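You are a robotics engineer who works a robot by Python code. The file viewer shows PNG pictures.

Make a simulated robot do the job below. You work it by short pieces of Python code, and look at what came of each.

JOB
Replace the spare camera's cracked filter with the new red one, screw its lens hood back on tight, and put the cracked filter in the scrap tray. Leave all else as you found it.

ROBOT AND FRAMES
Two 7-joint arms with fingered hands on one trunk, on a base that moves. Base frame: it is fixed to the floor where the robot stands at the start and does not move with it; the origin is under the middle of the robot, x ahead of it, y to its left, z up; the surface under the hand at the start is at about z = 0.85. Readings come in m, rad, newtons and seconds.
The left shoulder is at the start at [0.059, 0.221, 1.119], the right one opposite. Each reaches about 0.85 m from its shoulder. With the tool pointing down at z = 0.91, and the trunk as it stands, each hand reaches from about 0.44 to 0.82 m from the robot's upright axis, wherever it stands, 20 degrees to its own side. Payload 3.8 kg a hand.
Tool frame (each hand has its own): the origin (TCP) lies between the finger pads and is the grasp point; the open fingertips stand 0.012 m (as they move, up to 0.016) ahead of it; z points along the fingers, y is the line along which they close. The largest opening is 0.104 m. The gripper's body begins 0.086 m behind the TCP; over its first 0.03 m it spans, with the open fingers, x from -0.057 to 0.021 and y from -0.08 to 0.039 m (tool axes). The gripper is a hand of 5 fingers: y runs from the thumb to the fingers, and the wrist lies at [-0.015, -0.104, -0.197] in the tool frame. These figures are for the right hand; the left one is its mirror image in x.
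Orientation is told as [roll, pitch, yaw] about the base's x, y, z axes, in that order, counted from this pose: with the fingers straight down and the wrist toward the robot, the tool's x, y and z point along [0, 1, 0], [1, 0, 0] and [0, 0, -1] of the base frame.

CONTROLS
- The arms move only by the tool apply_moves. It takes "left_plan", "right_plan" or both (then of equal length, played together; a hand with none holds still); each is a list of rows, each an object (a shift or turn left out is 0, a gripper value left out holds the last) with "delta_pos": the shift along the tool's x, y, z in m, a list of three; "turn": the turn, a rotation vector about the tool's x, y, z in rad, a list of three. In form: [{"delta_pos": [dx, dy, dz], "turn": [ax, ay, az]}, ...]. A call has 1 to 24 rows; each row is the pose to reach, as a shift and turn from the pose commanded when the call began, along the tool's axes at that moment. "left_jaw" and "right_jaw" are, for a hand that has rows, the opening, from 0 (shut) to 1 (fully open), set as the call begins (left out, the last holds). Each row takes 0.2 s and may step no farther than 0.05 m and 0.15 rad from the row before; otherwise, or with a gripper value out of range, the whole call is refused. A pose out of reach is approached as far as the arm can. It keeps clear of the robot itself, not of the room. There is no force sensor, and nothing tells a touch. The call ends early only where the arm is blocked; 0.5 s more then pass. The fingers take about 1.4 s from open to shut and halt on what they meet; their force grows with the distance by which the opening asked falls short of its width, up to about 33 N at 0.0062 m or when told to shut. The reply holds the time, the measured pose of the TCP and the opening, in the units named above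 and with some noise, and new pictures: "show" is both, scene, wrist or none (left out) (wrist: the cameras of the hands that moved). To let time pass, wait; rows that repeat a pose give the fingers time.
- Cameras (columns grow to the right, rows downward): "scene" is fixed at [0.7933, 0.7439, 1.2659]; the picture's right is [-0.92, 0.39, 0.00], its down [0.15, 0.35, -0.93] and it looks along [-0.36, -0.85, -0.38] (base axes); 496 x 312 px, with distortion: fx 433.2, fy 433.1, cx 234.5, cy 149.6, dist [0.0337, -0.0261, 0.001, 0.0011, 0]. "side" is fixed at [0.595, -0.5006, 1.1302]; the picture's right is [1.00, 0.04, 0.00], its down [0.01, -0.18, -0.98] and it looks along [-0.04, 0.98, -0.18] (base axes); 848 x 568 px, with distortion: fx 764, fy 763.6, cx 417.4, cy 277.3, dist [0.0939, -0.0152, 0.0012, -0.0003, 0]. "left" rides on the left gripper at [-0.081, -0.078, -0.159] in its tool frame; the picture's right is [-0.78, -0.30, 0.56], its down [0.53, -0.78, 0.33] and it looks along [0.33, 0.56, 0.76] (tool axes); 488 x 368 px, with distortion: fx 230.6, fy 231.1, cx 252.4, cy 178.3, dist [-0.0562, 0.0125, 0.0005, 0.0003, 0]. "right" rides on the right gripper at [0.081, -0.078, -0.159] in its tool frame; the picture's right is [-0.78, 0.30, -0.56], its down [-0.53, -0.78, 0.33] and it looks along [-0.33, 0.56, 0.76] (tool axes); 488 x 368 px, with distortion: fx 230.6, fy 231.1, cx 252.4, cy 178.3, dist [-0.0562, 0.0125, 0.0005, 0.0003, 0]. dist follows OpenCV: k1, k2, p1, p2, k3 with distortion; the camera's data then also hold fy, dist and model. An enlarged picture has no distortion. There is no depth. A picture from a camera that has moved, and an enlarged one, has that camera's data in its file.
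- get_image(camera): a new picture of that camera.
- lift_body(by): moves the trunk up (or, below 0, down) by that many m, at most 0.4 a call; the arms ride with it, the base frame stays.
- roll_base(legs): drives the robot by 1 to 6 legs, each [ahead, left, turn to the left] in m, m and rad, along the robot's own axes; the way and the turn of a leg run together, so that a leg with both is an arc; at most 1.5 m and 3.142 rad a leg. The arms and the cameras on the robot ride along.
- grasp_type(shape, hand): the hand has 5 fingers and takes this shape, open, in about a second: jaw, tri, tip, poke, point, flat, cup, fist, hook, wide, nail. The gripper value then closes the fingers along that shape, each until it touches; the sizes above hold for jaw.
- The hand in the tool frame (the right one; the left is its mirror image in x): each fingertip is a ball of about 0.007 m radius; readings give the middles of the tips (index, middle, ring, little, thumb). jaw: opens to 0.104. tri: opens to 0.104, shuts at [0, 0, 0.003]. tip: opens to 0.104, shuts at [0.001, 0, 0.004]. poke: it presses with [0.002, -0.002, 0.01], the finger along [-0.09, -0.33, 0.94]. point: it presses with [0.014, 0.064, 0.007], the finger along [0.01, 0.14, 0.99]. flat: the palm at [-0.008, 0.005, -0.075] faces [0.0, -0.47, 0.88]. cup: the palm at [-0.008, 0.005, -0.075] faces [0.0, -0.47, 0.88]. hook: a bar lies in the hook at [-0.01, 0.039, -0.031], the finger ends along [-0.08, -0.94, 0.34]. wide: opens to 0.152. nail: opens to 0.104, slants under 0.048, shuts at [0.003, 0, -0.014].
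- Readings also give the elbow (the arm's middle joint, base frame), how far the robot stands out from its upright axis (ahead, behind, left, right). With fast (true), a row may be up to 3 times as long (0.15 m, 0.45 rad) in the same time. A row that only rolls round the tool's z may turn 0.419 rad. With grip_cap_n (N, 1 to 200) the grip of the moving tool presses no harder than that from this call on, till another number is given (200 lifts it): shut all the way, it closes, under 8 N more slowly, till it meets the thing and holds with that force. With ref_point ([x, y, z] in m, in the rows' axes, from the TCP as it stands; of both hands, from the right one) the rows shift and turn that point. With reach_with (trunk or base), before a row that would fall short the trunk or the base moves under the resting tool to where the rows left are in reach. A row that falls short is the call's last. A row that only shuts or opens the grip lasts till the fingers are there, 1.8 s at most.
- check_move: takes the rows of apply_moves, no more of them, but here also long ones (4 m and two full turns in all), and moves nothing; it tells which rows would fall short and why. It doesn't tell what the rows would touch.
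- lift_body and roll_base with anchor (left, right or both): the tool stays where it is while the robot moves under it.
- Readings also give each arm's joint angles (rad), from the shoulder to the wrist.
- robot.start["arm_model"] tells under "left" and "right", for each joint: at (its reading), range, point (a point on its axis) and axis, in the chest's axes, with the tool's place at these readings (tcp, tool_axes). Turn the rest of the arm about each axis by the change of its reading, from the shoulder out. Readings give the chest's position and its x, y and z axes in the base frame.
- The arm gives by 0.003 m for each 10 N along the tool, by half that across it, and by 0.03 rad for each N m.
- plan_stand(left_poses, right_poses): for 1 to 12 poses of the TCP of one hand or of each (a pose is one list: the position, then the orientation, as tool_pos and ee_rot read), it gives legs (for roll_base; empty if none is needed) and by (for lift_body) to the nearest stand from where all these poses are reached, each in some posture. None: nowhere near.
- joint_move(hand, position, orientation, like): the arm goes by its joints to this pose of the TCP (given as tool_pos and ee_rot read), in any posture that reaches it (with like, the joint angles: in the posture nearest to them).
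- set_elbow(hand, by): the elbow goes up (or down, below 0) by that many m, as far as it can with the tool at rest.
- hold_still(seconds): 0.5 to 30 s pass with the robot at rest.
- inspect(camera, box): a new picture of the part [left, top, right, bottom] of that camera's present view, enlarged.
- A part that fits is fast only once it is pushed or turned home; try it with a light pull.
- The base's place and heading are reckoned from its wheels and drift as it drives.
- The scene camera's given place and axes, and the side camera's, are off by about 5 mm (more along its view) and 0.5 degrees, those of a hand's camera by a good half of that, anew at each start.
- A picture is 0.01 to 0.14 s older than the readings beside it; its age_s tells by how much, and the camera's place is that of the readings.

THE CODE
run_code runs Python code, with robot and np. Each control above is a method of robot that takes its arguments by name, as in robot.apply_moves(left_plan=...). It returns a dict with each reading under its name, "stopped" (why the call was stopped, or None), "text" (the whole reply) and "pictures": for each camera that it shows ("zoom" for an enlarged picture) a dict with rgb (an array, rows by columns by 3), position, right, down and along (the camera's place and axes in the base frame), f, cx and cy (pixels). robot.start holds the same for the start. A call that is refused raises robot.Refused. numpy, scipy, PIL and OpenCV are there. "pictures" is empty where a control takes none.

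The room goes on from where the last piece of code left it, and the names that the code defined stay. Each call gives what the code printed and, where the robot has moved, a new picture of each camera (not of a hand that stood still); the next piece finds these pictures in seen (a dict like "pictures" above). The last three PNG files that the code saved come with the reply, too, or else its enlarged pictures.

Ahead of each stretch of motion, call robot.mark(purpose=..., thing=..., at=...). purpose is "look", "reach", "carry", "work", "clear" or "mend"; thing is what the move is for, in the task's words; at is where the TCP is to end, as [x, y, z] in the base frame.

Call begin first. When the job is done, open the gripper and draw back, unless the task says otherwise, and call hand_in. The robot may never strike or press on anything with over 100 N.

Request:
begin()

```text
The code runs in /workdir/runs/start0.
t: 0.0
left_tool_pos: [0.482, 0.3443, 1.0864]
left_ee_rot: [0.001, 0.0, 0.001]
left_grip_width: 0.1036
left_shape: jaw
left_fingertips: [[-0.0062, 0.058, 0.0037], [0.0111, 0.059, 0.0046], [0.0277, 0.0597, 0.0002], [0.0428, 0.0568, -0.0192], [-0.0002, -0.059, 0.0017]]
left_joint angles: [0.99, 1.005, -0.075, 2.004, 1.094, -1.894, 0.426]
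left_elbow: [0.1967, 0.4654, 1.0324]
right_tool_pos: [0.6084, -0.0328, 1.1103]
right_ee_rot: [-0.001, 0.001, 0.0]
right_grip_width: 0.1036
right_shape: jaw
right_fingertips: [[0.0061, 0.058, 0.0032], [-0.0113, 0.0584, 0.0035], [-0.0286, 0.0595, -0.0003], [-0.0428, 0.0575, -0.0197], [-0.0008, -0.0594, 0.0019]]
right_joint angles: [1.878, 0.354, -1.196, 1.403, -2.073, 1.655, -2.206]
right_elbow: [0.3428, -0.2942, 1.1676]
trunk travel left (down, up): [-0.2, 0.256]
robot x, y, heading: [0.0018, 0.0011, -0.005]
stands out: [0.684, 0.316, 0.544, 0.373]
chest position: [0.0197, -0.0002, 1.1268]
chest axes: [[0.9851, 0.0, -0.1722], [0.0, 1.0, -0.0001], [0.1722, 0.0001, 0.9851]]
at 0 s; pictures: scene, right, left, side
```

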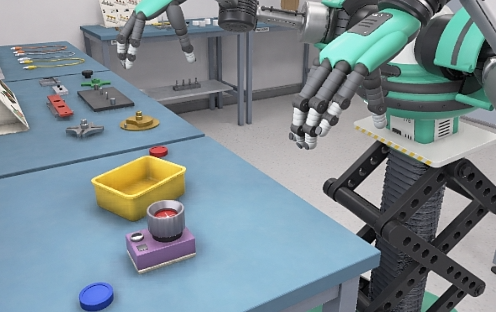

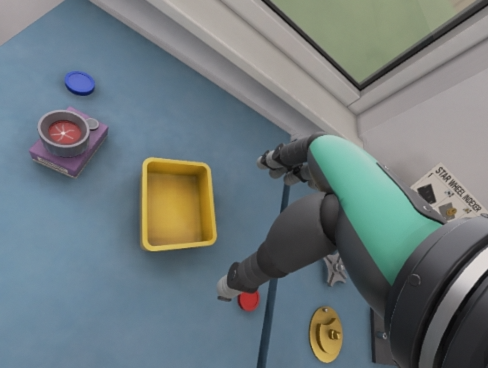

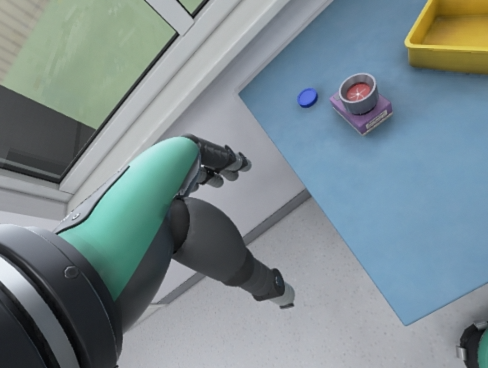

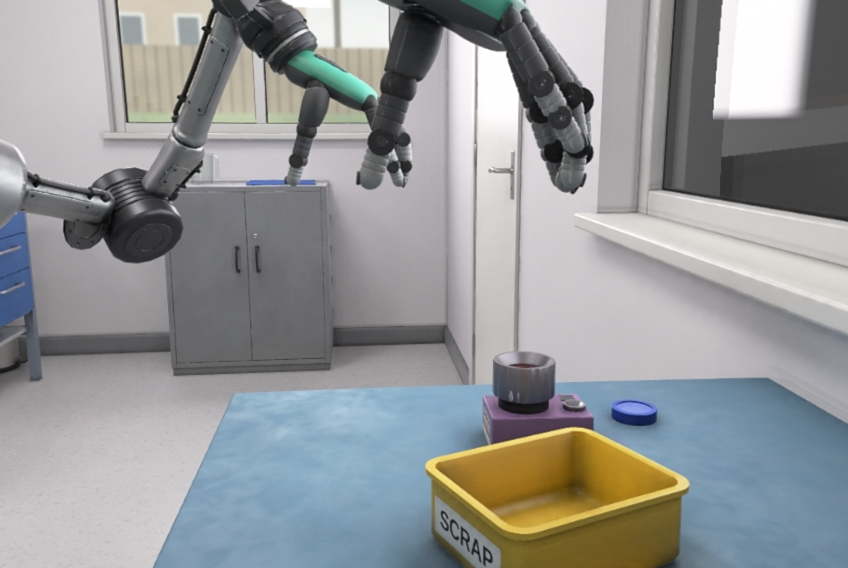

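```python
import numpy as np, json
from PIL import Image
print(robot.start.keys())
for k,v in robot.start['pictures'].items():
    print(k,{a:(b if a!='rgb' else b.shape) for a,b in v.items()})
print(robot.start['arm_model'])
def sv(p,name):
    Image.fromarray(np.asarray(p['rgb']).astype(np.uint8)).save(name)
z1=robot.inspect(camera='side',box=[460,330,680,460])['pictures']['zoom']; sv(z1,'z1.png')
z2=robot.inspect(camera='scene',box=[110,185,220,285])['pictures']['zoom']; sv(z2,'z2.png')
z3=robot.inspect(camera='right',box=[15,90,125,190])['pictures']['zoom']; sv(z3,'z3.png')
for z in (z1,z2,z3): print({a:(b if a!='rgb' else b.shape) for a,b in z.items()})
```

```text
dict_keys(['stopped', 'text', 't', 'left_tool_pos', 'left_ee_rot', 'left_grip_width', 'left_shape', 'left_fingertips', 'left_joint angles', 'left_elbow', 'right_tool_pos', 'right_ee_rot', 'right_grip_width', 'right_shape', 'right_fingertips', 'right_joint angles', 'right_elbow', 'trunk travel left (down, up)', 'robot x, y, heading', 'stands out', 'chest position', 'chest axes', 'pictures', 'arm_model'])
scene {'position': array([0.7933, 0.7439, 1.2659]), 'right': array([-0.9214,  0.3885,  0.    ]), 'down': array([ 0.1458,  0.3457, -0.927 ]), 'along': array([-0.3602, -0.8541, -0.3751]), 'f': 433.2, 'cx': 234.5, 'cy': 149.6, 'fy': 433.1, 'dist': array([ 0.0337, -0.0261,  0.001 ,  0.0011,  0.    ]), 'model': 'radial', 'age_s': 0.023, 'rgb': (312, 496, 3)}
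right {'position': array([0.5299, 0.0475, 1.2685]), 'right': array([ 0.2951, -0.7765,  0.5568]), 'down': array([-0.7776, -0.5337, -0.3324]), 'along': array([ 0.5552, -0.3349, -0.7613]), 'f': 230.6, 'cx': 252.4, 'cy': 178.3, 'fy': 231.1, 'dist': array([-0.0562,  0.0125,  0.0005,  0.0003,  0.    ]), 'model': 'radial', 'age_s': 0.043, 'rgb': (368, 488, 3)}
left {'position': array([0.4037, 0.2636, 1.2457]), 'right': array([-0.2937, -0.7768, -0.5569]), 'down': array([-0.7775,  0.5331, -0.3335]), 'along': array([ 0.556 ,  0.3352, -0.7606]), 'f': 230.6, 'cx': 252.4, 'cy': 178.3, 'fy': 231.1, 'dist': array([-0.0562,  0.0125,  0.0005,  0.0003,  0.    ]), 'model': 'radial', 'age_s': 0.024, 'rgb': (368, 488, 3)}
side {'position': array([ 0.595 , -0.5006,  1.1302]), 'right': array([0.9992, 0.0406, 0.    ]), 'down': array([ 0.0073, -0.18  , -0.9836]), 'along': array([-0.0399,  0.9828, -0.1802]), 'f': 764.0, 'cx': 417.4, 'cy': 277.3, 'fy': 763.6, 'dist': array([ 0.0939, -0.0152,  0.0012, -0.0003,  0.    ]), 'model': 'radial', 'age_s': 0.038, 'rgb': (568, 848, 3)}
{'left': {'at': [0.98943, 1.00514, -0.07592, 2.00294, 1.0938, -1.89438, 0.42516], 'range': [[-1.15192, 2.96706], [-0.40143, 2.56563], [-2.56563, 2.56563], [0.03491, 2.51327], [-2.86234, 2.86234], [-2.00713, 2.00713], [-3.00197, 3.00197]], 'point': [[0.0396, 0.152, 0.0002], [0.0396, 0.221, 0.0002], [0.0789, 0.295, -0.0255], [0.1882, 0.4663, -0.0621], [0.2453, 0.4475, 0.0289], [0.3251, 0.3604, 0.2181], [0.3653, 0.3604, 0.1805]], 'axis': [[0.0, -1.0, -0.0001], [0.549, -0.0001, 0.8358], [-0.448, -0.8443, 0.2942], [0.662, -0.5344, -0.5256], [-0.358, 0.3906, -0.8481], [-0.2811, -0.9113, -0.301], [-0.7303, -0.0003, 0.6831]], 'slides': [False, False, False, False, False, False, False], 'tcp': [0.462, 0.3455, 0.0418], 'tool_axes': [[-0.0007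, 1.0, -0.0003], [0.9851, 0.0008, 0.1722], [0.1722, -0.0002, -0.9851]]}, 'right': {'at': [1.87745, 0.35413, -1.19503, 1.40324, -2.07328, 1.65387, -2.20557], 'range': [[-1.15192, 2.96706], [-0.40143, 2.56563], [-2.56563, 2.56563], [0.03491, 2.51327], [-2.86234, 2.86234], [-2.00713, 2.00713], [-3.00197, 3.00197]], 'point': [[0.0396, -0.1522, 0.0002], [0.0396, -0.2212, 0.0002], [0.118, -0.2516, 0.025], [0.3065, -0.2966, 0.0962], [0.3677, -0.2269, 0.1535], [0.4441, -0.0479, 0.2624], [0.4843, -0.0479, 0.2249]], 'axis': [[0.0, -1.0, -0.0001], [0.3022, 0.0001, -0.9533], [0.8941, -0.3467, 0.2834], [-0.4024, -0.3443, 0.8483], [0.343, 0.8024, 0.4884], [-0.5501, 0.593, -0.588], [0.7304, 0.0001, -0.6831]], 'slides': [False, False, False, False, False, False, False], 'tcp': [0.581, -0.0329, 0.0861], 'tool_axes': [[-0.0001, 1.0, 0.0001], [0.9851, 0.0001, 0.1722], [0.1722, 0.0001, -0.9851]]}}
{'position': array([ 0.595 , -0.5006,  1.1302]), 'right': array([0.9992, 0.0406, 0.    ]), 'down': array([ 0.0073, -0.18  , -0.9836]), 'along': array([-0.0399,  0.9828, -0.1802]), 'f': 2979.2, 'cx': -165.1, 'cy': -169.9, 'age_s': 0.038, 'rgb': (572, 848, 3)}
{'position': array([0.7933, 0.7439, 1.2659]), 'right': array([-0.9214,  0.3885,  0.    ]), 'down': array([ 0.1458,  0.3457, -0.927 ]), 'along': array([-0.3602, -0.8541, -0.3751]), 'f': 1355.8, 'cx': 465.0, 'cy': -110.6, 'age_s': 0.023, 'rgb': (312, 496, 3)}
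{'position': array([0.5299, 0.0475, 1.2685]), 'right': array([ 0.2951, -0.7765,  0.5568]), 'down': array([-0.7776, -0.5337, -0.3324]), 'along': array([ 0.5552, -0.3349, -0.7613]), 'f': 814.2, 'cx': 916.0, 'cy': 329.4, 'age_s': 0.043, 'rgb': (372, 488, 3)}
at 0 s; pictures: z1.png, z2.png, z3.png
```

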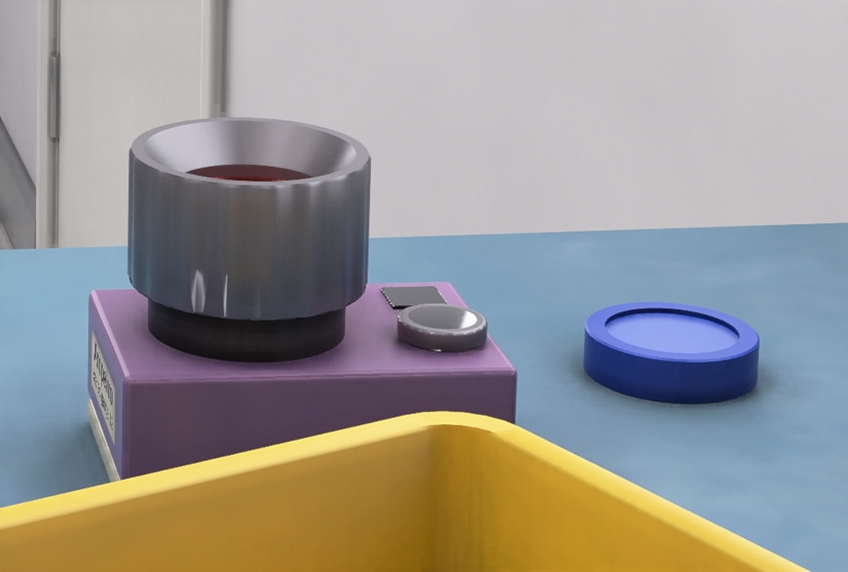

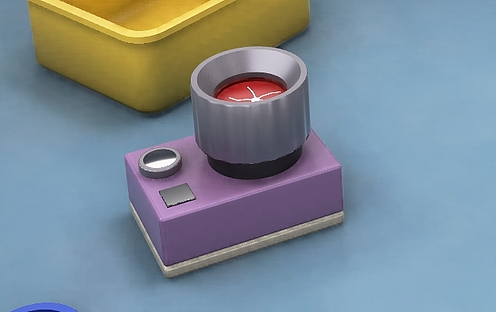

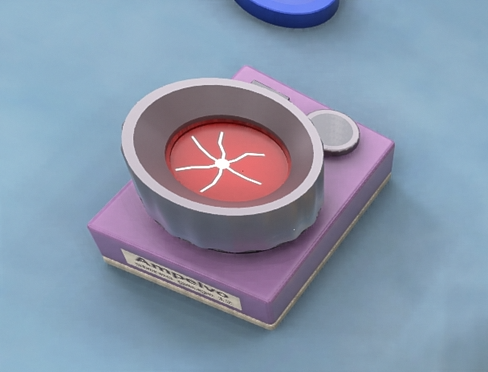

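```python
z4=robot.inspect(camera='left',box=[285,55,405,145])['pictures']['zoom']; sv(z4,'z4.png')
z5=robot.inspect(camera='scene',box=[80,135,200,225])['pictures']['zoom']; sv(z5,'z5.png')
z6=robot.inspect(camera='right',box=[205,265,295,335])['pictures']['zoom']; sv(z6,'z6.png')
for z in (z4,z5,z6): print({a:(b if a!='rgb' else b.shape) for a,b in z.items()})
```

```text
{'position': array([0.4037, 0.2636, 1.2457]), 'right': array([-0.2937, -0.7768, -0.5569]), 'down': array([-0.7775,  0.5331, -0.3335]), 'along': array([ 0.556 ,  0.3352, -0.7606]), 'f': 895.7, 'cx': -127.0, 'cy': 498.9, 'age_s': 0.024, 'rgb': (372, 488, 3)}
{'position': array([0.7933, 0.7439, 1.2659]), 'right': array([-0.9214,  0.3885,  0.    ]), 'down': array([ 0.1458,  0.3457, -0.927 ]), 'along': array([-0.3602, -0.8541, -0.3751]), 'f': 1500.8, 'cx': 574.6, 'cy': 50.6, 'age_s': 0.023, 'rgb': (312, 496, 3)}
{'position': array([0.5299, 0.0475, 1.2685]), 'right': array([ 0.2951, -0.7765,  0.5568]), 'down': array([-0.7776, -0.5337, -0.3324]), 'along': array([ 0.5552, -0.3349, -0.7613]), 'f': 1171.0, 'cx': 256.5, 'cy': -442.4, 'age_s': 0.043, 'rgb': (372, 488, 3)}
at 0 s; pictures: z4.png, z5.png, z6.png
```

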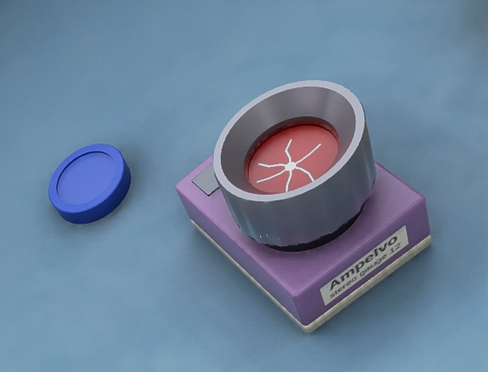

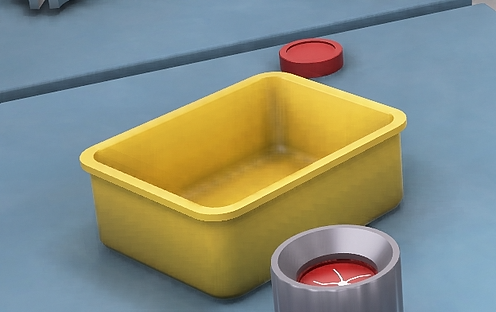

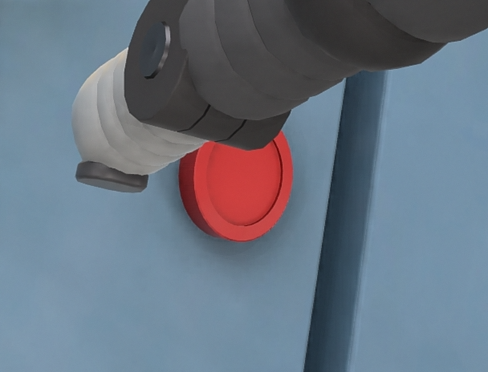

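```python
import cv2
from scipy.spatial.transform import Rotation as Rot
from scipy.optimize import least_squares
def ray(p,u,v):
    f=p['f']; fy=p.get('fy',f)
    if p.get('dist') is not None:
        K=np.array([[f,0,p['cx']],[0,fy,p['cy']],[0,0,1.]])
        x,y=cv2.undistortPoints(np.array([[[u,v]]],float),K,np.array(p['dist'],float)).ravel()
    else:
        x=(u-p['cx'])/f; y=(v-p['cy'])/fy
    d=x*np.array(p['right'])+y*np.array(p['down'])+np.array(p['along'])
    return np.array(p['position'],float),d/np.linalg.norm(d)
def proj(p,X):
    X=np.atleast_2d(X)-np.array(p['position'])
    c=np.stack([X@np.array(p['right']),X@np.array(p['down']),X@np.array(p['along'])],1)
    x=c[:,0]/c[:,2]; y=c[:,1]/c[:,2]
    if p.get('dist') is not None:
        k1,k2,p1,p2,k3=p['dist']; r2=x*x+y*y; k=1+k1*r2+k2*r2*r2+k3*r2**3
        x,y=x*k+2*p1*x*y+p2*(r2+2*x*x), y*k+p1*(r2+2*y*y)+2*p2*x*y
    return np.stack([p['f']*x+p['cx'],p.get('fy',p['f'])*y+p['cy']],1)
def tri(obs):
    A=np.zeros((3,3));b=np.zeros(3)
    for p,u,v in obs:
        o,d=ray(p,u,v); M=np.eye(3)-np.outer(d,d); A+=M; b+=M@o
    X=np.linalg.solve(A,b)
    res=[]
    for p,u,v in obs:
        o,d=ray(p,u,v); res.append(np.linalg.norm(np.cross(X-o,d)))
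    return X,np.round(res,4)
def onz(p,u,v,z):
    o,d=ray(p,u,v); return o+d*(z-o[2])/d[2]
np.set_printoptions(precision=4,suppress=True,linewidth=160)
S0=robot.start['pictures']
print('crack centre',tri([(z2,254,100),(z3,222,163),(z4,290,167)]))
print('hood top centre',tri([(z1,250,150),(z2,249,74),(z3,222,146),(z4,289,140)]))
print('blue',tri([(z1,671,331),(z4,87,177),(S0['scene'],96,293),(S0['right'],79,81)]))
print('red',tri([(z5,311,52),(z6,242,176)]))
print('knob',tri([(z1,442,317),(z2,159,159),(z3,333,130)]))
# body top corners
print('c near-left(-x,+y)',tri([(z1,92,291),(z2,341,172),(z3,88,226),(z4,293,296)]))
print('c (-x,-y)',tri([(z1,126,379),(z3,270,304),(z4,425,199)]))
print('c (+x,-y)',tri([(z1,516,368),(z2,125,154),(z3,393,143)]))
print('c (+x,+y)',tri([(z1,448,283),(z2,160,222),(z3,247,66),(z4,176,185)]))
print('bottom (-x,+y)',tri([(z2,343,222),(z3,104,262),(z4,307,333)]))
print('bottom (-x,-y)',tri([(z3,272,331),(z4,432,243)]))
```

```text
crack centre (array([0.6649, 0.1785, 0.9213]), array([0.0032, 0.0028, 0.0053]))
hood top centre (array([0.6656, 0.176 , 0.9332]), array([0.0026, 0.0044, 0.0024, 0.004 ]))
blue (array([0.7817, 0.2407, 0.8664]), array([0.002 , 0.003 , 0.0027, 0.0022]))
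red (array([ 0.5888, -0.2034,  0.8792]), array([0.0009, 0.0009]))
knob (array([0.7118, 0.1678, 0.8956]), array([0.0032, 0.001 , 0.0027]))
c near-left(-x,+y) (array([0.6312, 0.2036, 0.8873]), array([0.0019, 0.0026, 0.0038, 0.0036]))
c (-x,-y) (array([0.6372, 0.1448, 0.8848]), array([0.0023, 0.004 , 0.0023]))
c (+x,-y) (array([0.7252, 0.1496, 0.8903]), array([0.0029, 0.0016, 0.0022]))
c (+x,+y) (array([0.7199, 0.2113, 0.8881]), array([0.0022, 0.0027, 0.0031, 0.0037]))
bottom (-x,+y) (array([0.6308, 0.2037, 0.8579]), array([0.0026, 0.0035, 0.0049]))
bottom (-x,-y) (array([0.6413, 0.1446, 0.8442]), array([0.0018, 0.0018]))
at 0 s; pictures: none, as the robot has not moved
```

```python
z7=robot.inspect(camera='side',box=[330,0,630,200])['pictures']['zoom']; sv(z7,'z7.png')
z8=robot.inspect(camera='scene',box=[280,0,496,160])['pictures']['zoom']; sv(z8,'z8.png')
z9=robot.inspect(camera='scene',box=[280,150,496,312])['pictures']['zoom']; sv(z9,'z9.png')
print('table corner',tri([(S0['scene'],380,252),(S0['left'],406,324),(S0['side'],235,393)]))
print('table far corner',tri([(S0['left'],238,93),(S0['side'],769,377)]))
print('tray',tri([(S0['scene'],92,181),(S0['right'],212,165),(S0['side'],688,484)]))
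print('tray',tri([(S0['scene'],134,197),(S0['right'],145,160),(S0['side'],580,430),(S0['left'],407,44)]))
for uv in [(145,160),(208,165),(215,243),(144,250)]:
    print(uv,onz(S0['right'],*uv,0.90))
print(onz(S0['right'],248,299,0.86),onz(z6,242,176,0.86),onz(z5,311,52,0.86))
print(onz(S0['scene'],205,137,0.85))
```

```text
table corner (array([0.3592, 0.3032, 0.8552]), array([0.0038, 0.0023, 0.004 ]))
table far corner (array([0.9678, 0.3849, 0.8532]), array([0.0002, 0.0002]))
tray (array([ 0.7557, -0.0232,  0.9115]), array([0.0003, 0.0061, 0.0059]))
tray (array([0.6984, 0.0729, 0.909 ]), array([0.0044, 0.0038, 0.0036, 0.0026]))
(145, 160) [0.7067 0.0749 0.9   ]
(208, 165) [ 0.7655 -0.0194  0.9   ]
(215, 243) [ 0.6422 -0.0922  0.9   ]
(144, 250) [0.5848 0.0046 0.9   ]
[ 0.5892 -0.2121  0.86  ] [ 0.5909 -0.2153  0.86  ] [ 0.5793 -0.2515  0.86  ]
[ 0.4329 -0.3201  0.85  ]
at 0 s; pictures: z7.png, z8.png, z9.png
```

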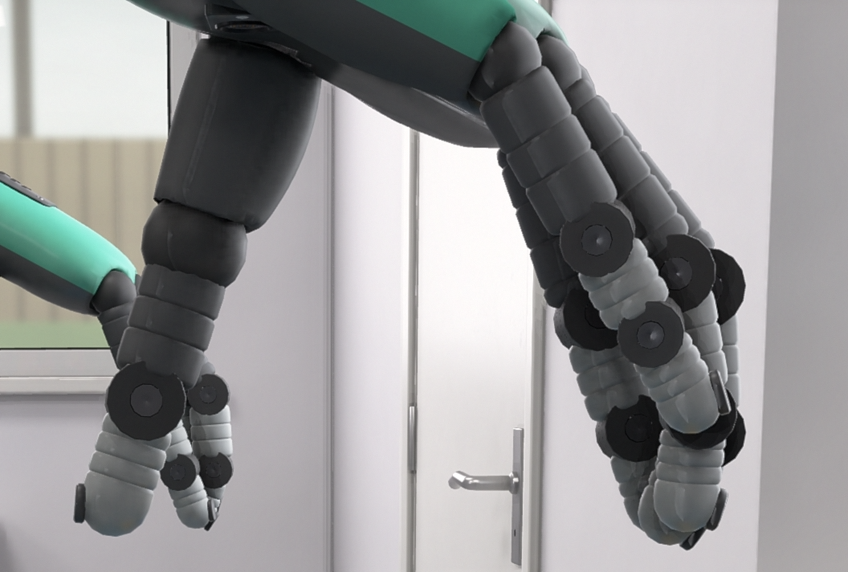

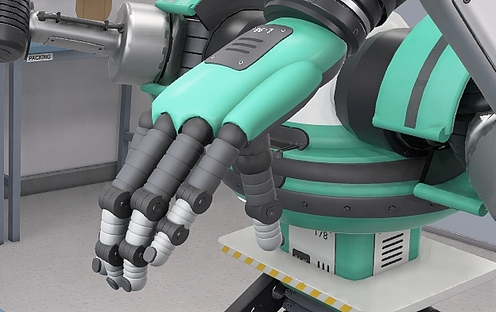

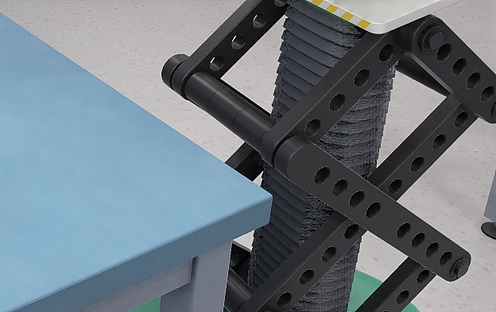

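```python
from PIL import ImageDraw
R0=np.array([[0,1,0],[1,0,0],[0,0,-1.]]).T  # columns tool x,y,z
def Rm(rpy): return Rot.from_euler('xyz',rpy).as_matrix()@R0
def rpy(R): return Rot.from_matrix(R@R0.T).as_euler('xyz')
def tips(st,h):
    return np.array(st[h+'_tool_pos'])+np.array(st[h+'_fingertips'])@Rm(st[h+'_ee_rot']).T
def overlay(p,name,pts=(),curves=(),scale=1,rad=None):
    im=Image.fromarray(np.asarray(p['rgb']).astype(np.uint8))
    if scale!=1: im=im.resize((int(im.width*scale),int(im.height*scale)),Image.BICUBIC)
    d=ImageDraw.Draw(im)
    for X in pts:
        u,v=(proj(p,X)[0]+.5)*scale-.5
        r=3 if rad is None else rad*p['f']*scale/((np.array(X)-p['position'])@p['along'])
        d.ellipse([u-r,v-r,u+r,v+r],outline=(255,0,0))
    for C in curves:
        uv=(proj(p,C)+.5)*scale-.5
        d.line([tuple(a) for a in uv],fill=(0,255,0),width=1)
    im.save(name)
st=robot.start
T=np.vstack([tips(st,'left'),tips(st,'right')])
z7b=robot.inspect(camera='side',box=[270,110,610,210])['pictures']['zoom']
overlay(z7b,'o1.png',T,rad=0.007,scale=1.6)
z8b=robot.inspect(camera='scene',box=[100,10,400,160])['pictures']['zoom']
overlay(z8b,'o2.png',T,rad=0.007,scale=2.5)
z10=robot.inspect(camera='right',box=[190,120,360,330])['pictures']['zoom']
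overlay(z10,'o3.png',T[5:],rad=0.007,scale=2)
```

```text
at 0 s; pictures: o1.png, o2.png, o3.png
```

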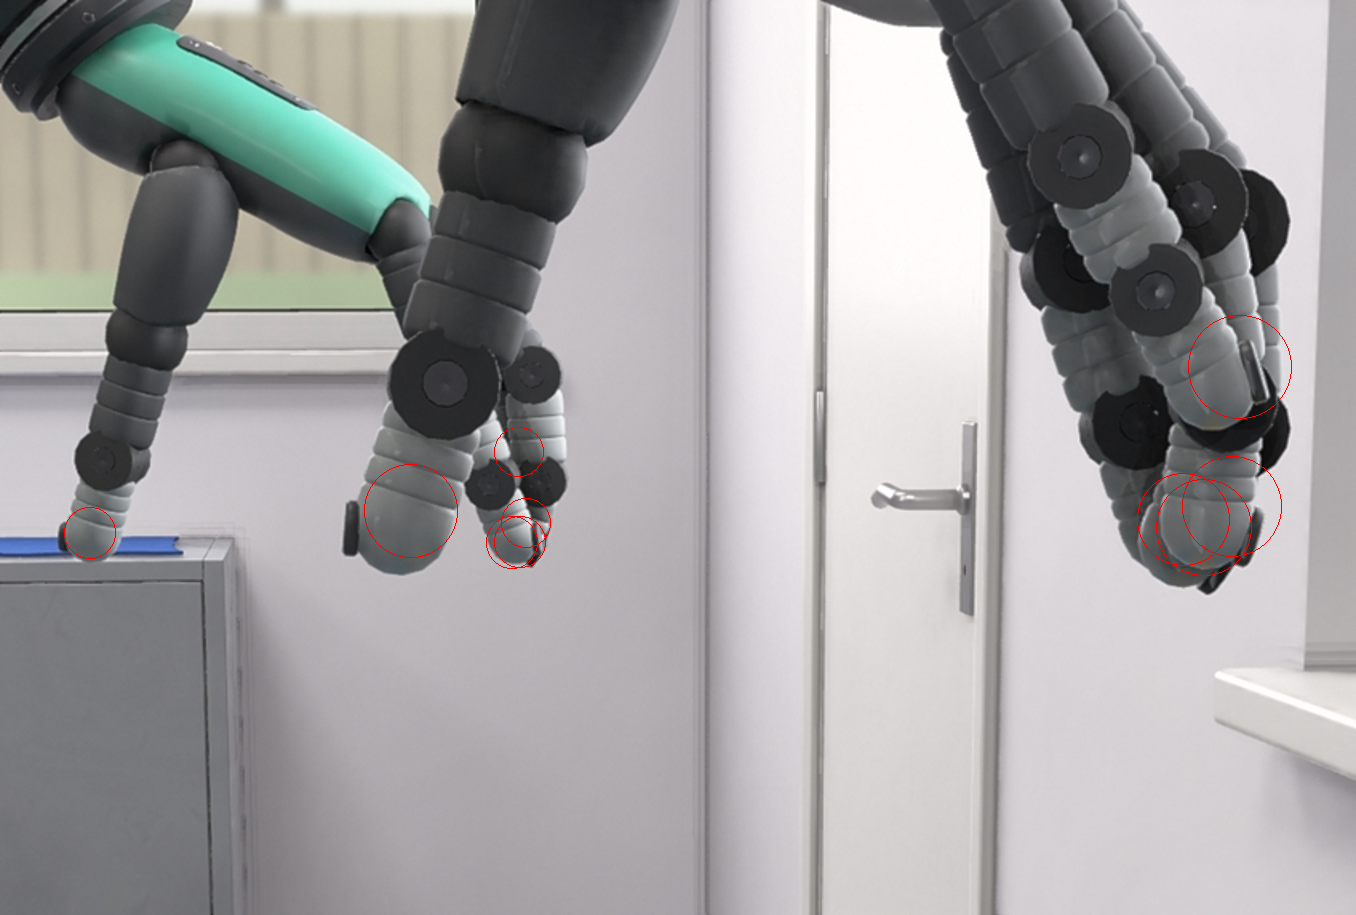

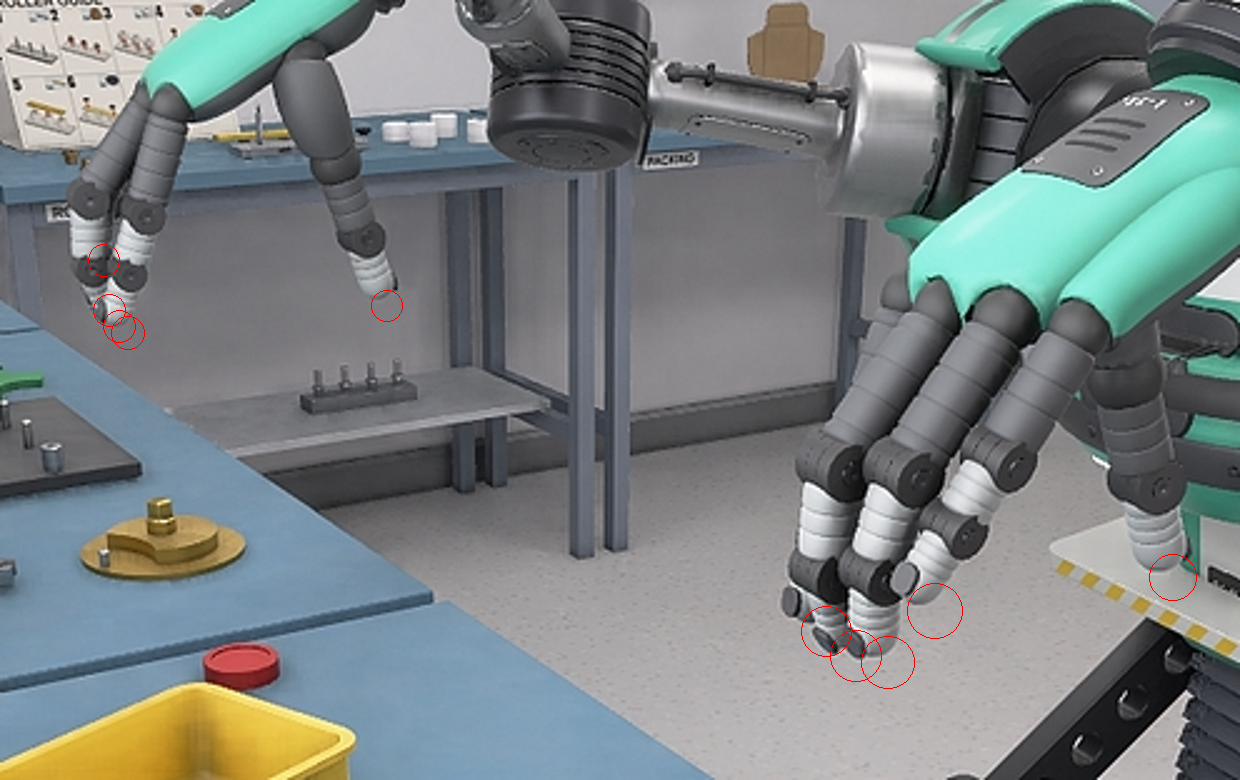

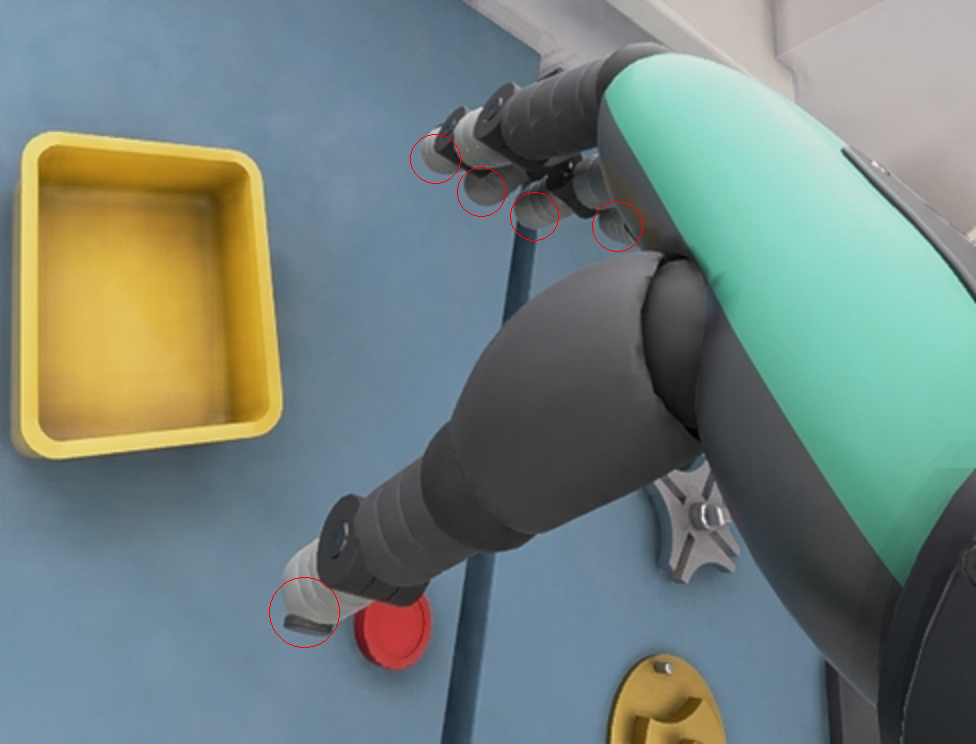

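```python
CAL={k:np.zeros(6) for k in ('scene','side','left','right')}
def corr(p,c):
    q=dict(p); B=np.stack([p['right'],p['down'],p['along']],1)
    U,_,Vt=np.linalg.svd(B); B=U@Vt
    q['position']=np.array(p['position'])+B@c[:3]
    B2=B@Rot.from_rotvec(c[3:]).as_matrix()
    q['right'],q['down'],q['along']=B2.T
    return q
def C(p,cam): return corr(p,CAL[cam])
def us(u,v,s): return ((u+.5)/s-.5,(v+.5)/s-.5)
TL=tips(st,'left');TR=tips(st,'right')
known=[('side',z7b,us(92,535,1.6),TL[4]),('side',z7b,us(408,523,1.6),TR[4]),('side',z7b,us(1208,522,1.6),TR[2]),('side',z7b,us(508,538,1.6),TL[0]),
('scene',z8b,us(379,281,2.5),TR[4]),('scene',z8b,us(119,304,2.5),TR[0]),('scene',z8b,us(1158,545,2.5),TL[4]),('scene',z8b,us(875,634,2.5),TL[2]),('scene',z8b,us(922,583,2.5),TL[3]),
('right',z10,us(312,600,2),TR[4]),('right',z10,us(441,152,2),TR[0]),('right',z10,us(487,184,2),TR[1]),('right',z10,us(536,207,2),TR[2])]
free={
'crack':[('scene',z2,254,100),('right',z3,222,163),('left',z4,290,167)],
'knob':[('side',z1,442,317),('scene',z2,159,159),('right',z3,333,130)],
'c-+':[('side',z1,92,291),('scene',z2,341,172),('right',z3,88,226),('left',z4,293,296)],
'c--':[('side',z1,126,379),('right',z3,270,304),('left',z4,425,199)],
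'c+-':[('side',z1,516,368),('scene',z2,125,154),('right',z3,393,143)],
'c++':[('side',z1,448,283),('scene',z2,160,222),('right',z3,247,66),('left',z4,176,185)],
'b-+':[('scene',z2,343,222),('right',z3,104,262),('left',z4,307,333)],
'blue':[('side',z1,671,331),('left',z4,87,177),('scene',S0['scene'],96,293),('right',S0['right'],79,81)],
'red':[('scene',z5,311,52),('right',z6,242,176)],
'hood':[('side',z1,250,150),('scene',z2,249,74),('right',z3,222,146),('left',z4,289,140)],
'tc':[('scene',S0['scene'],380,252),('left',S0['left'],406,324),('side',S0['side'],235,393)],
'tf':[('left',S0['left'],238,93),('side',S0['side'],769,377)],
}
cams=list(CAL)
def BA(known,free,verbose=True):
    names=list(free)
    X0=[tri([(C(p,c),u,v) for c,p,u,v in free[n]])[0] for n in names]
    def res(x):
        cal={c:x[6*i:6*i+6] for i,c in enumerate(cams)}
        r=[]
        for c in cams:
            s=1 if c in('scene','side') else .6
            r+=list(cal[c][:3]/(np.array([.004,.004,.008])*s))+list(cal[c][3:]/(.007*s))
        def e(c,p,uv,X,sig):
            q=corr(p,cal[c]); d=(X-q['position'])@q['along']
            return list((proj(q,X)[0]-uv)*d/p['f']/sig)
        for c,p,uv,X in known: r+=e(c,p,np.array(uv),X,.0012)
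        for j,n in enumerate(names):
            X=x[24+3*j:27+3*j]
            for c,p,u,v in free[n]: r+=e(c,p,np.array([u,v]),X,.0007 if p['f']>800 else .002)
        return np.array(r)
    s=least_squares(res,np.r_[np.concatenate([CAL[c] for c in cams]),np.concatenate(X0)],x_scale=.001,loss='soft_l1')
    for i,c in enumerate(cams): CAL[c]=s.x[6*i:6*i+6]
    P={n:s.x[24+3*j:27+3*j] for j,n in enumerate(names)}
    if verbose:
        print('rms',np.sqrt(np.mean(s.fun**2)))
        for c in cams: print(c,CAL[c])
        for n in names: print(n,P[n],tri([(C(p,c),u,v) for c,p,u,v in free[n]])[1])
    return P
P=BA(known,free)
```

```text
rms 0.5732018835985645
scene [ 0.0018  0.0001 -0.0038 -0.0153  0.0011  0.0057]
side [ 0.0014 -0.0026 -0.0088 -0.0046 -0.0007  0.001 ]
left [-0.0015  0.0005 -0.0004 -0.0015 -0.     -0.0013]
right [-0.0004  0.0014 -0.0031 -0.0029 -0.0053  0.001 ]
crack [0.666  0.182  0.9146] [0.0003 0.0002 0.0005]
knob [0.7136 0.1738 0.8887] [0.0002 0.0003 0.0004]
c-+ [0.6321 0.2077 0.8816] [0.0007 0.0011 0.0004 0.0008]
c-- [0.6371 0.1466 0.8822] [0.0003 0.0005 0.0003]
c+- [0.7271 0.1553 0.8832] [0.0006 0.0003 0.0005]
c++ [0.7219 0.2154 0.8826] [0.0003 0.0004 0.0002 0.0003]
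b-+ [0.6315 0.2076 0.8499] [0.0002 0.0004 0.0004]
blue [0.7851 0.2446 0.8603] [0.0011 0.0005 0.0005 0.0014]
red [ 0.5861 -0.2143  0.8587] [0. 0.]
hood [0.6669 0.1798 0.9282] [0.0007 0.0005 0.0012 0.0007]
tc [0.3572 0.3082 0.8467] [0.0005 0.0007 0.0006]
tf [0.9744 0.3886 0.8488] [0.0001 0.0001]
at 0 s; pictures: none, as the robot has not moved
```

```python
def circ(c,r,z=None,n=90):
    a=np.linspace(0,2*np.pi,n); z=c[2] if z is None else z
    return np.stack([c[0]+r*np.cos(a),c[1]+r*np.sin(a),np.full(n,z)],1)
H=np.array([0.6665,0.1805,0.928])
zs=robot.inspect(camera='side',box=[475,340,625,440])['pictures']['zoom']
q=C(zs,'side')
overlay(q,'o1.png',curves=[circ(H,0.0275),circ(H,0.0275,0.898),circ(H,0.0225,0.8824),circ(H,0.0185,0.917)],scale=1.5)
overlay(C(z3,'right'),'o2.png',curves=[circ(H,0.0275),circ(H,0.0275,0.898),circ(H,0.0185,0.917)],scale=2.5)
q=C(z1,'side')
overlay(q,'o3.png',curves=[circ(P['blue'],0.0215,0.860),circ(P['blue'],0.0215,0.849)],scale=1.5)
```

```text
at 0 s; pictures: o1.png, o2.png, o3.png
```

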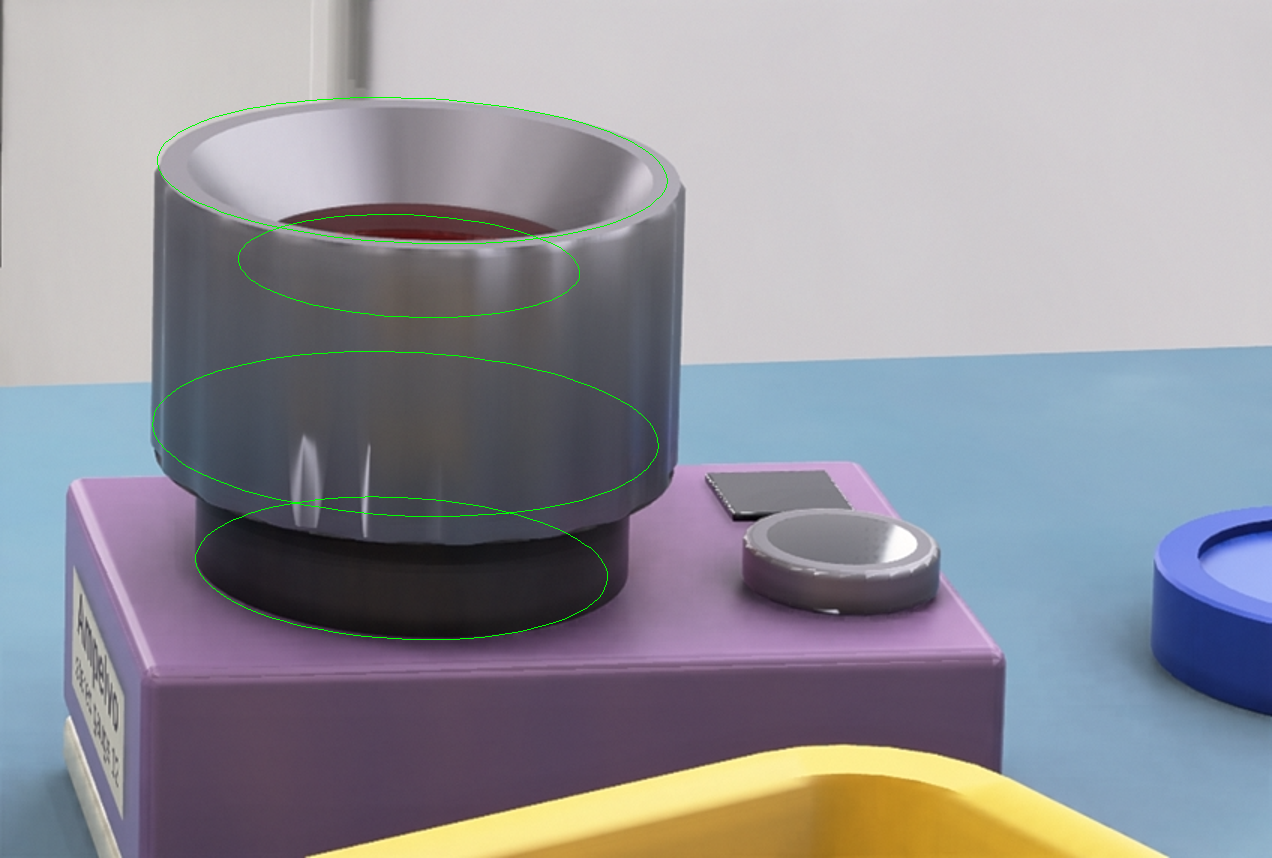

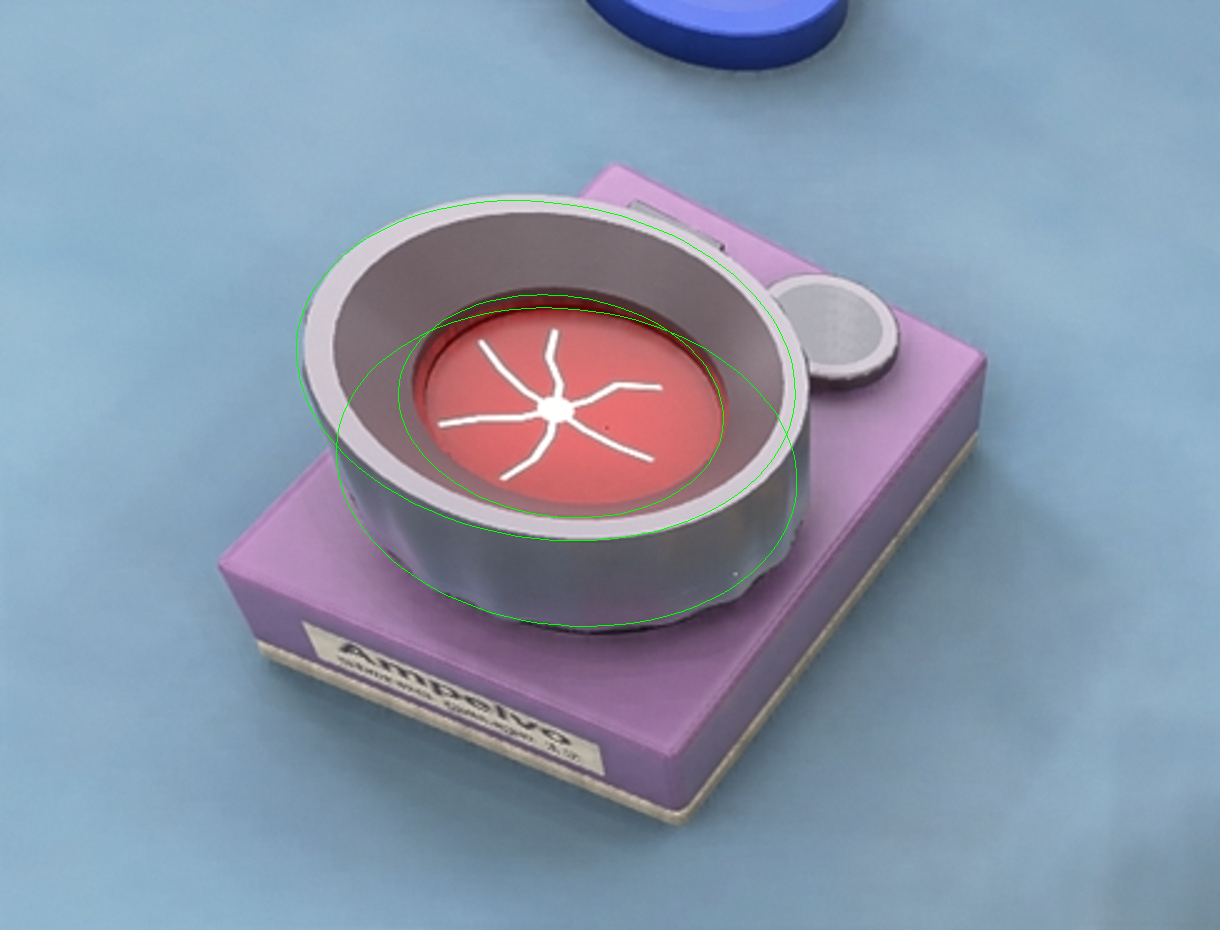

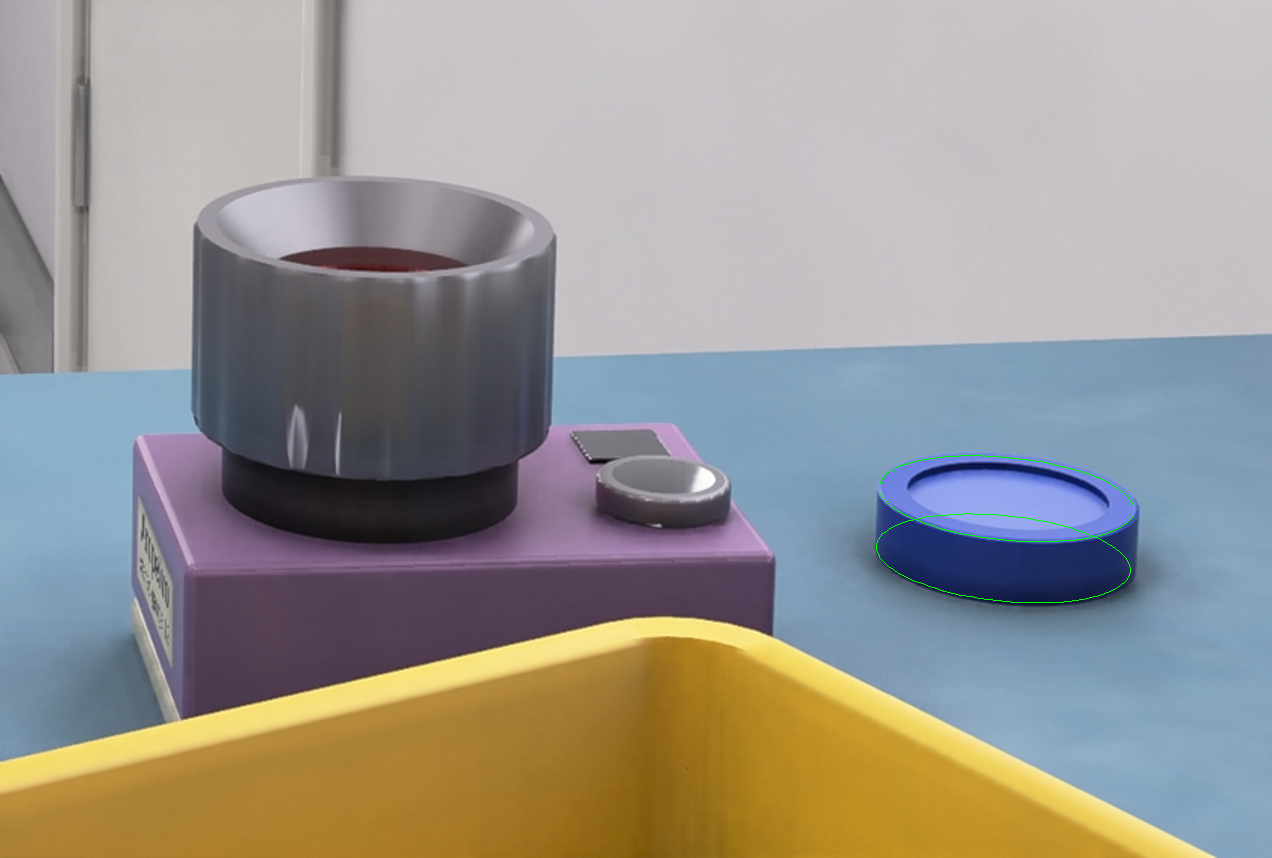

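```python
AM=robot.start['arm_model']
def rod(a,t):
    K=np.array([[0,-a[2],a[1]],[a[2],0,-a[0]],[-a[1],a[0],0]]); return np.eye(3)+np.sin(t)*K+(1-np.cos(t))*K@K
ARM={}
for h in('left','right'):
    m=AM[h]; ax=np.array(m['axis']); ax/=np.linalg.norm(ax,axis=1)[:,None]
    U,_,Vt=np.linalg.svd(np.array(m['tool_axes']).T)
    ARM[h]=dict(at=np.array(m['at']),rng=np.array(m['range']),pt=np.array(m['point']),ax=ax,tcp=np.array(m['tcp']),R=U@Vt)
def fk(h,q):
    a=ARM[h]; R=np.eye(3); t=np.zeros(3); pts=[];axs=[]
    for i in range(7):
        pts.append(R@a['pt'][i]+t); axs.append(R@a['ax'][i])
        Ri=rod(a['ax'][i],q[i]-a['at'][i]); t=t+R@(a['pt'][i]-Ri@a['pt'][i]); R=R@Ri
    return R@a['tcp']+t,R@a['R'],np.array(pts),np.array(axs)
CH_p=np.array(st['chest position']); CH_R=np.array(st['chest axes']).T
def chest(base,dz=0):
    Rz=rod([0,0,1],base[2]); return Rz@CH_p+np.array([base[0],base[1],dz]),Rz@CH_R
def ik(h,p,R,q0,ch,iters=60,marg=0.05):
    cp,cR=ch; p=cR.T@(p-cp); R=cR.T@R; q=np.array(q0,float); rng=ARM[h]['rng']; mid=rng.mean(1); half=(rng[:,1]-rng[:,0])/2
    for it in range(iters):
        x,Rx,pts,axs=fk(h,q)
        e=np.r_[p-x,0.3*Rot.from_matrix(R@Rx.T).as_rotvec()]
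        J=np.vstack([np.cross(axs,x-pts).T,0.3*axs.T])
        Jp=J.T@np.linalg.inv(J@J.T+1e-4*np.eye(6))
        g=-0.15*((q-mid)/half)**5
        dq=Jp@e+(np.eye(7)-np.linalg.pinv(J)@J)@g
        n=np.abs(dq).max()
        if n>0.2: dq*=0.2/n
        q=np.clip(q+dq,rng[:,0]+marg,rng[:,1]-marg)
        if it>8 and np.linalg.norm(e)<3e-4: break
    x,Rx,pts,axs=fk(h,q)
    err=np.linalg.norm(np.r_[p-x,0.3*Rot.from_matrix(R@Rx.T).as_rotvec()])
    return q,err,cp+cR@pts[3]
H=np.array([0.6674,0.1800,0.928])
d2r=np.pi/180
def yawrange(h,base,dz,pos,y0=60):
    ch=chest(base,dz); q0,e,_=ik(h,pos,Rm([0,0,y0*d2r]),st[h+'_joint angles'],ch,200)
    if e>.002: return None
    out=[]
    for s in(-1,1):
        q=q0;y=y0
        while abs(y-y0)<270:
            q2,e,el=ik(h,pos,Rm([0,0,(y+10*s)*d2r]),q,ch)
            if e>.002: break
            q=q2;y+=10*s
        out.append((y,np.round(q,2)))
    return out
G=np.array([H[0],H[1],0.916])
for base in [(0,0,0),(0.0,0,0.4),(0.06,0.08,0.3),(0.06,0.12,0.5),(0.06,0.2,0.3),(0.08,0.3,0.1)]:
    for dz in (0,0.1):
        print(base,dz,yawrange('right',base,dz,G,y0=20))
```

```text
(0, 0, 0) 0 None
(0, 0, 0) 0.1 None
(0.0, 0, 0.4) 0 [(-50, array([ 1.77, -0.23, -1.85,  0.27, -1.93,  1.65, -1.39])), (50, array([ 1.75,  0.52, -1.6 ,  1.21, -1.72,  0.92, -2.87]))]
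(0.0, 0, 0.4) 0.1 [(-40, array([ 1.64, -0.08, -1.86,  0.54, -2.02,  1.47, -1.32])), (50, array([ 1.63,  0.48, -1.71,  1.14, -1.76,  0.73, -2.85]))]
(0.06, 0.08, 0.3) 0 [(-80, array([ 1.9 , -0.07, -1.98,  0.73, -1.58,  1.9 , -0.76])), (50, array([ 1.76,  0.71, -1.61,  1.59, -1.79,  0.93, -2.75]))]
(0.06, 0.08, 0.3) 0.1 [(-80, array([ 1.67, -0.11, -1.92,  0.6 , -1.77,  1.8 , -0.75])), (50, array([ 1.66,  0.67, -1.76,  1.53, -1.91,  0.72, -2.68]))]
(0.06, 0.12, 0.5) 0 [(-100, array([ 2.01,  0.38, -2.1 ,  1.09, -1.33,  1.94, -0.32])), (50, array([ 1.63,  1.17, -1.45,  1.87, -1.84,  0.99, -2.75]))]
(0.06, 0.12, 0.5) 0.1 [(-140, array([ 1.66,  0.25, -1.91,  0.56, -1.25,  1.96,  0.1 ])), (50, array([ 1.5 ,  1.13, -1.59,  1.81, -2.01,  0.77, -2.68]))]
(0.06, 0.2, 0.3) 0 [(-110, array([ 1.98,  0.24, -2.09,  0.95, -1.31,  1.96, -0.34])), (40, array([ 1.63,  1.05, -1.46,  1.83, -1.88,  1.01, -2.69]))]
(0.06, 0.2, 0.3) 0.1 [(-130, array([ 1.67,  0.13, -1.94,  0.57, -1.39,  1.95, -0.16])), (50, array([ 1.56,  1.02, -1.64,  1.72, -1.83,  0.72, -2.93]))]
(0.08, 0.3, 0.1) 0 [(-120, array([ 1.98,  0.2 , -2.09,  0.95, -1.3 ,  1.96, -0.33])), (40, array([ 1.62,  1.01, -1.44,  1.78, -1.75,  0.97, -2.94]))]
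(0.08, 0.3, 0.1) 0.1 [(-140, array([ 1.67,  0.09, -1.94,  0.56, -1.38,  1.95, -0.15])), (40, array([ 1.54,  0.98, -1.61,  1.72, -1.86,  0.74, -2.91]))]
at 0 s; pictures: none, as the robot has not moved
```

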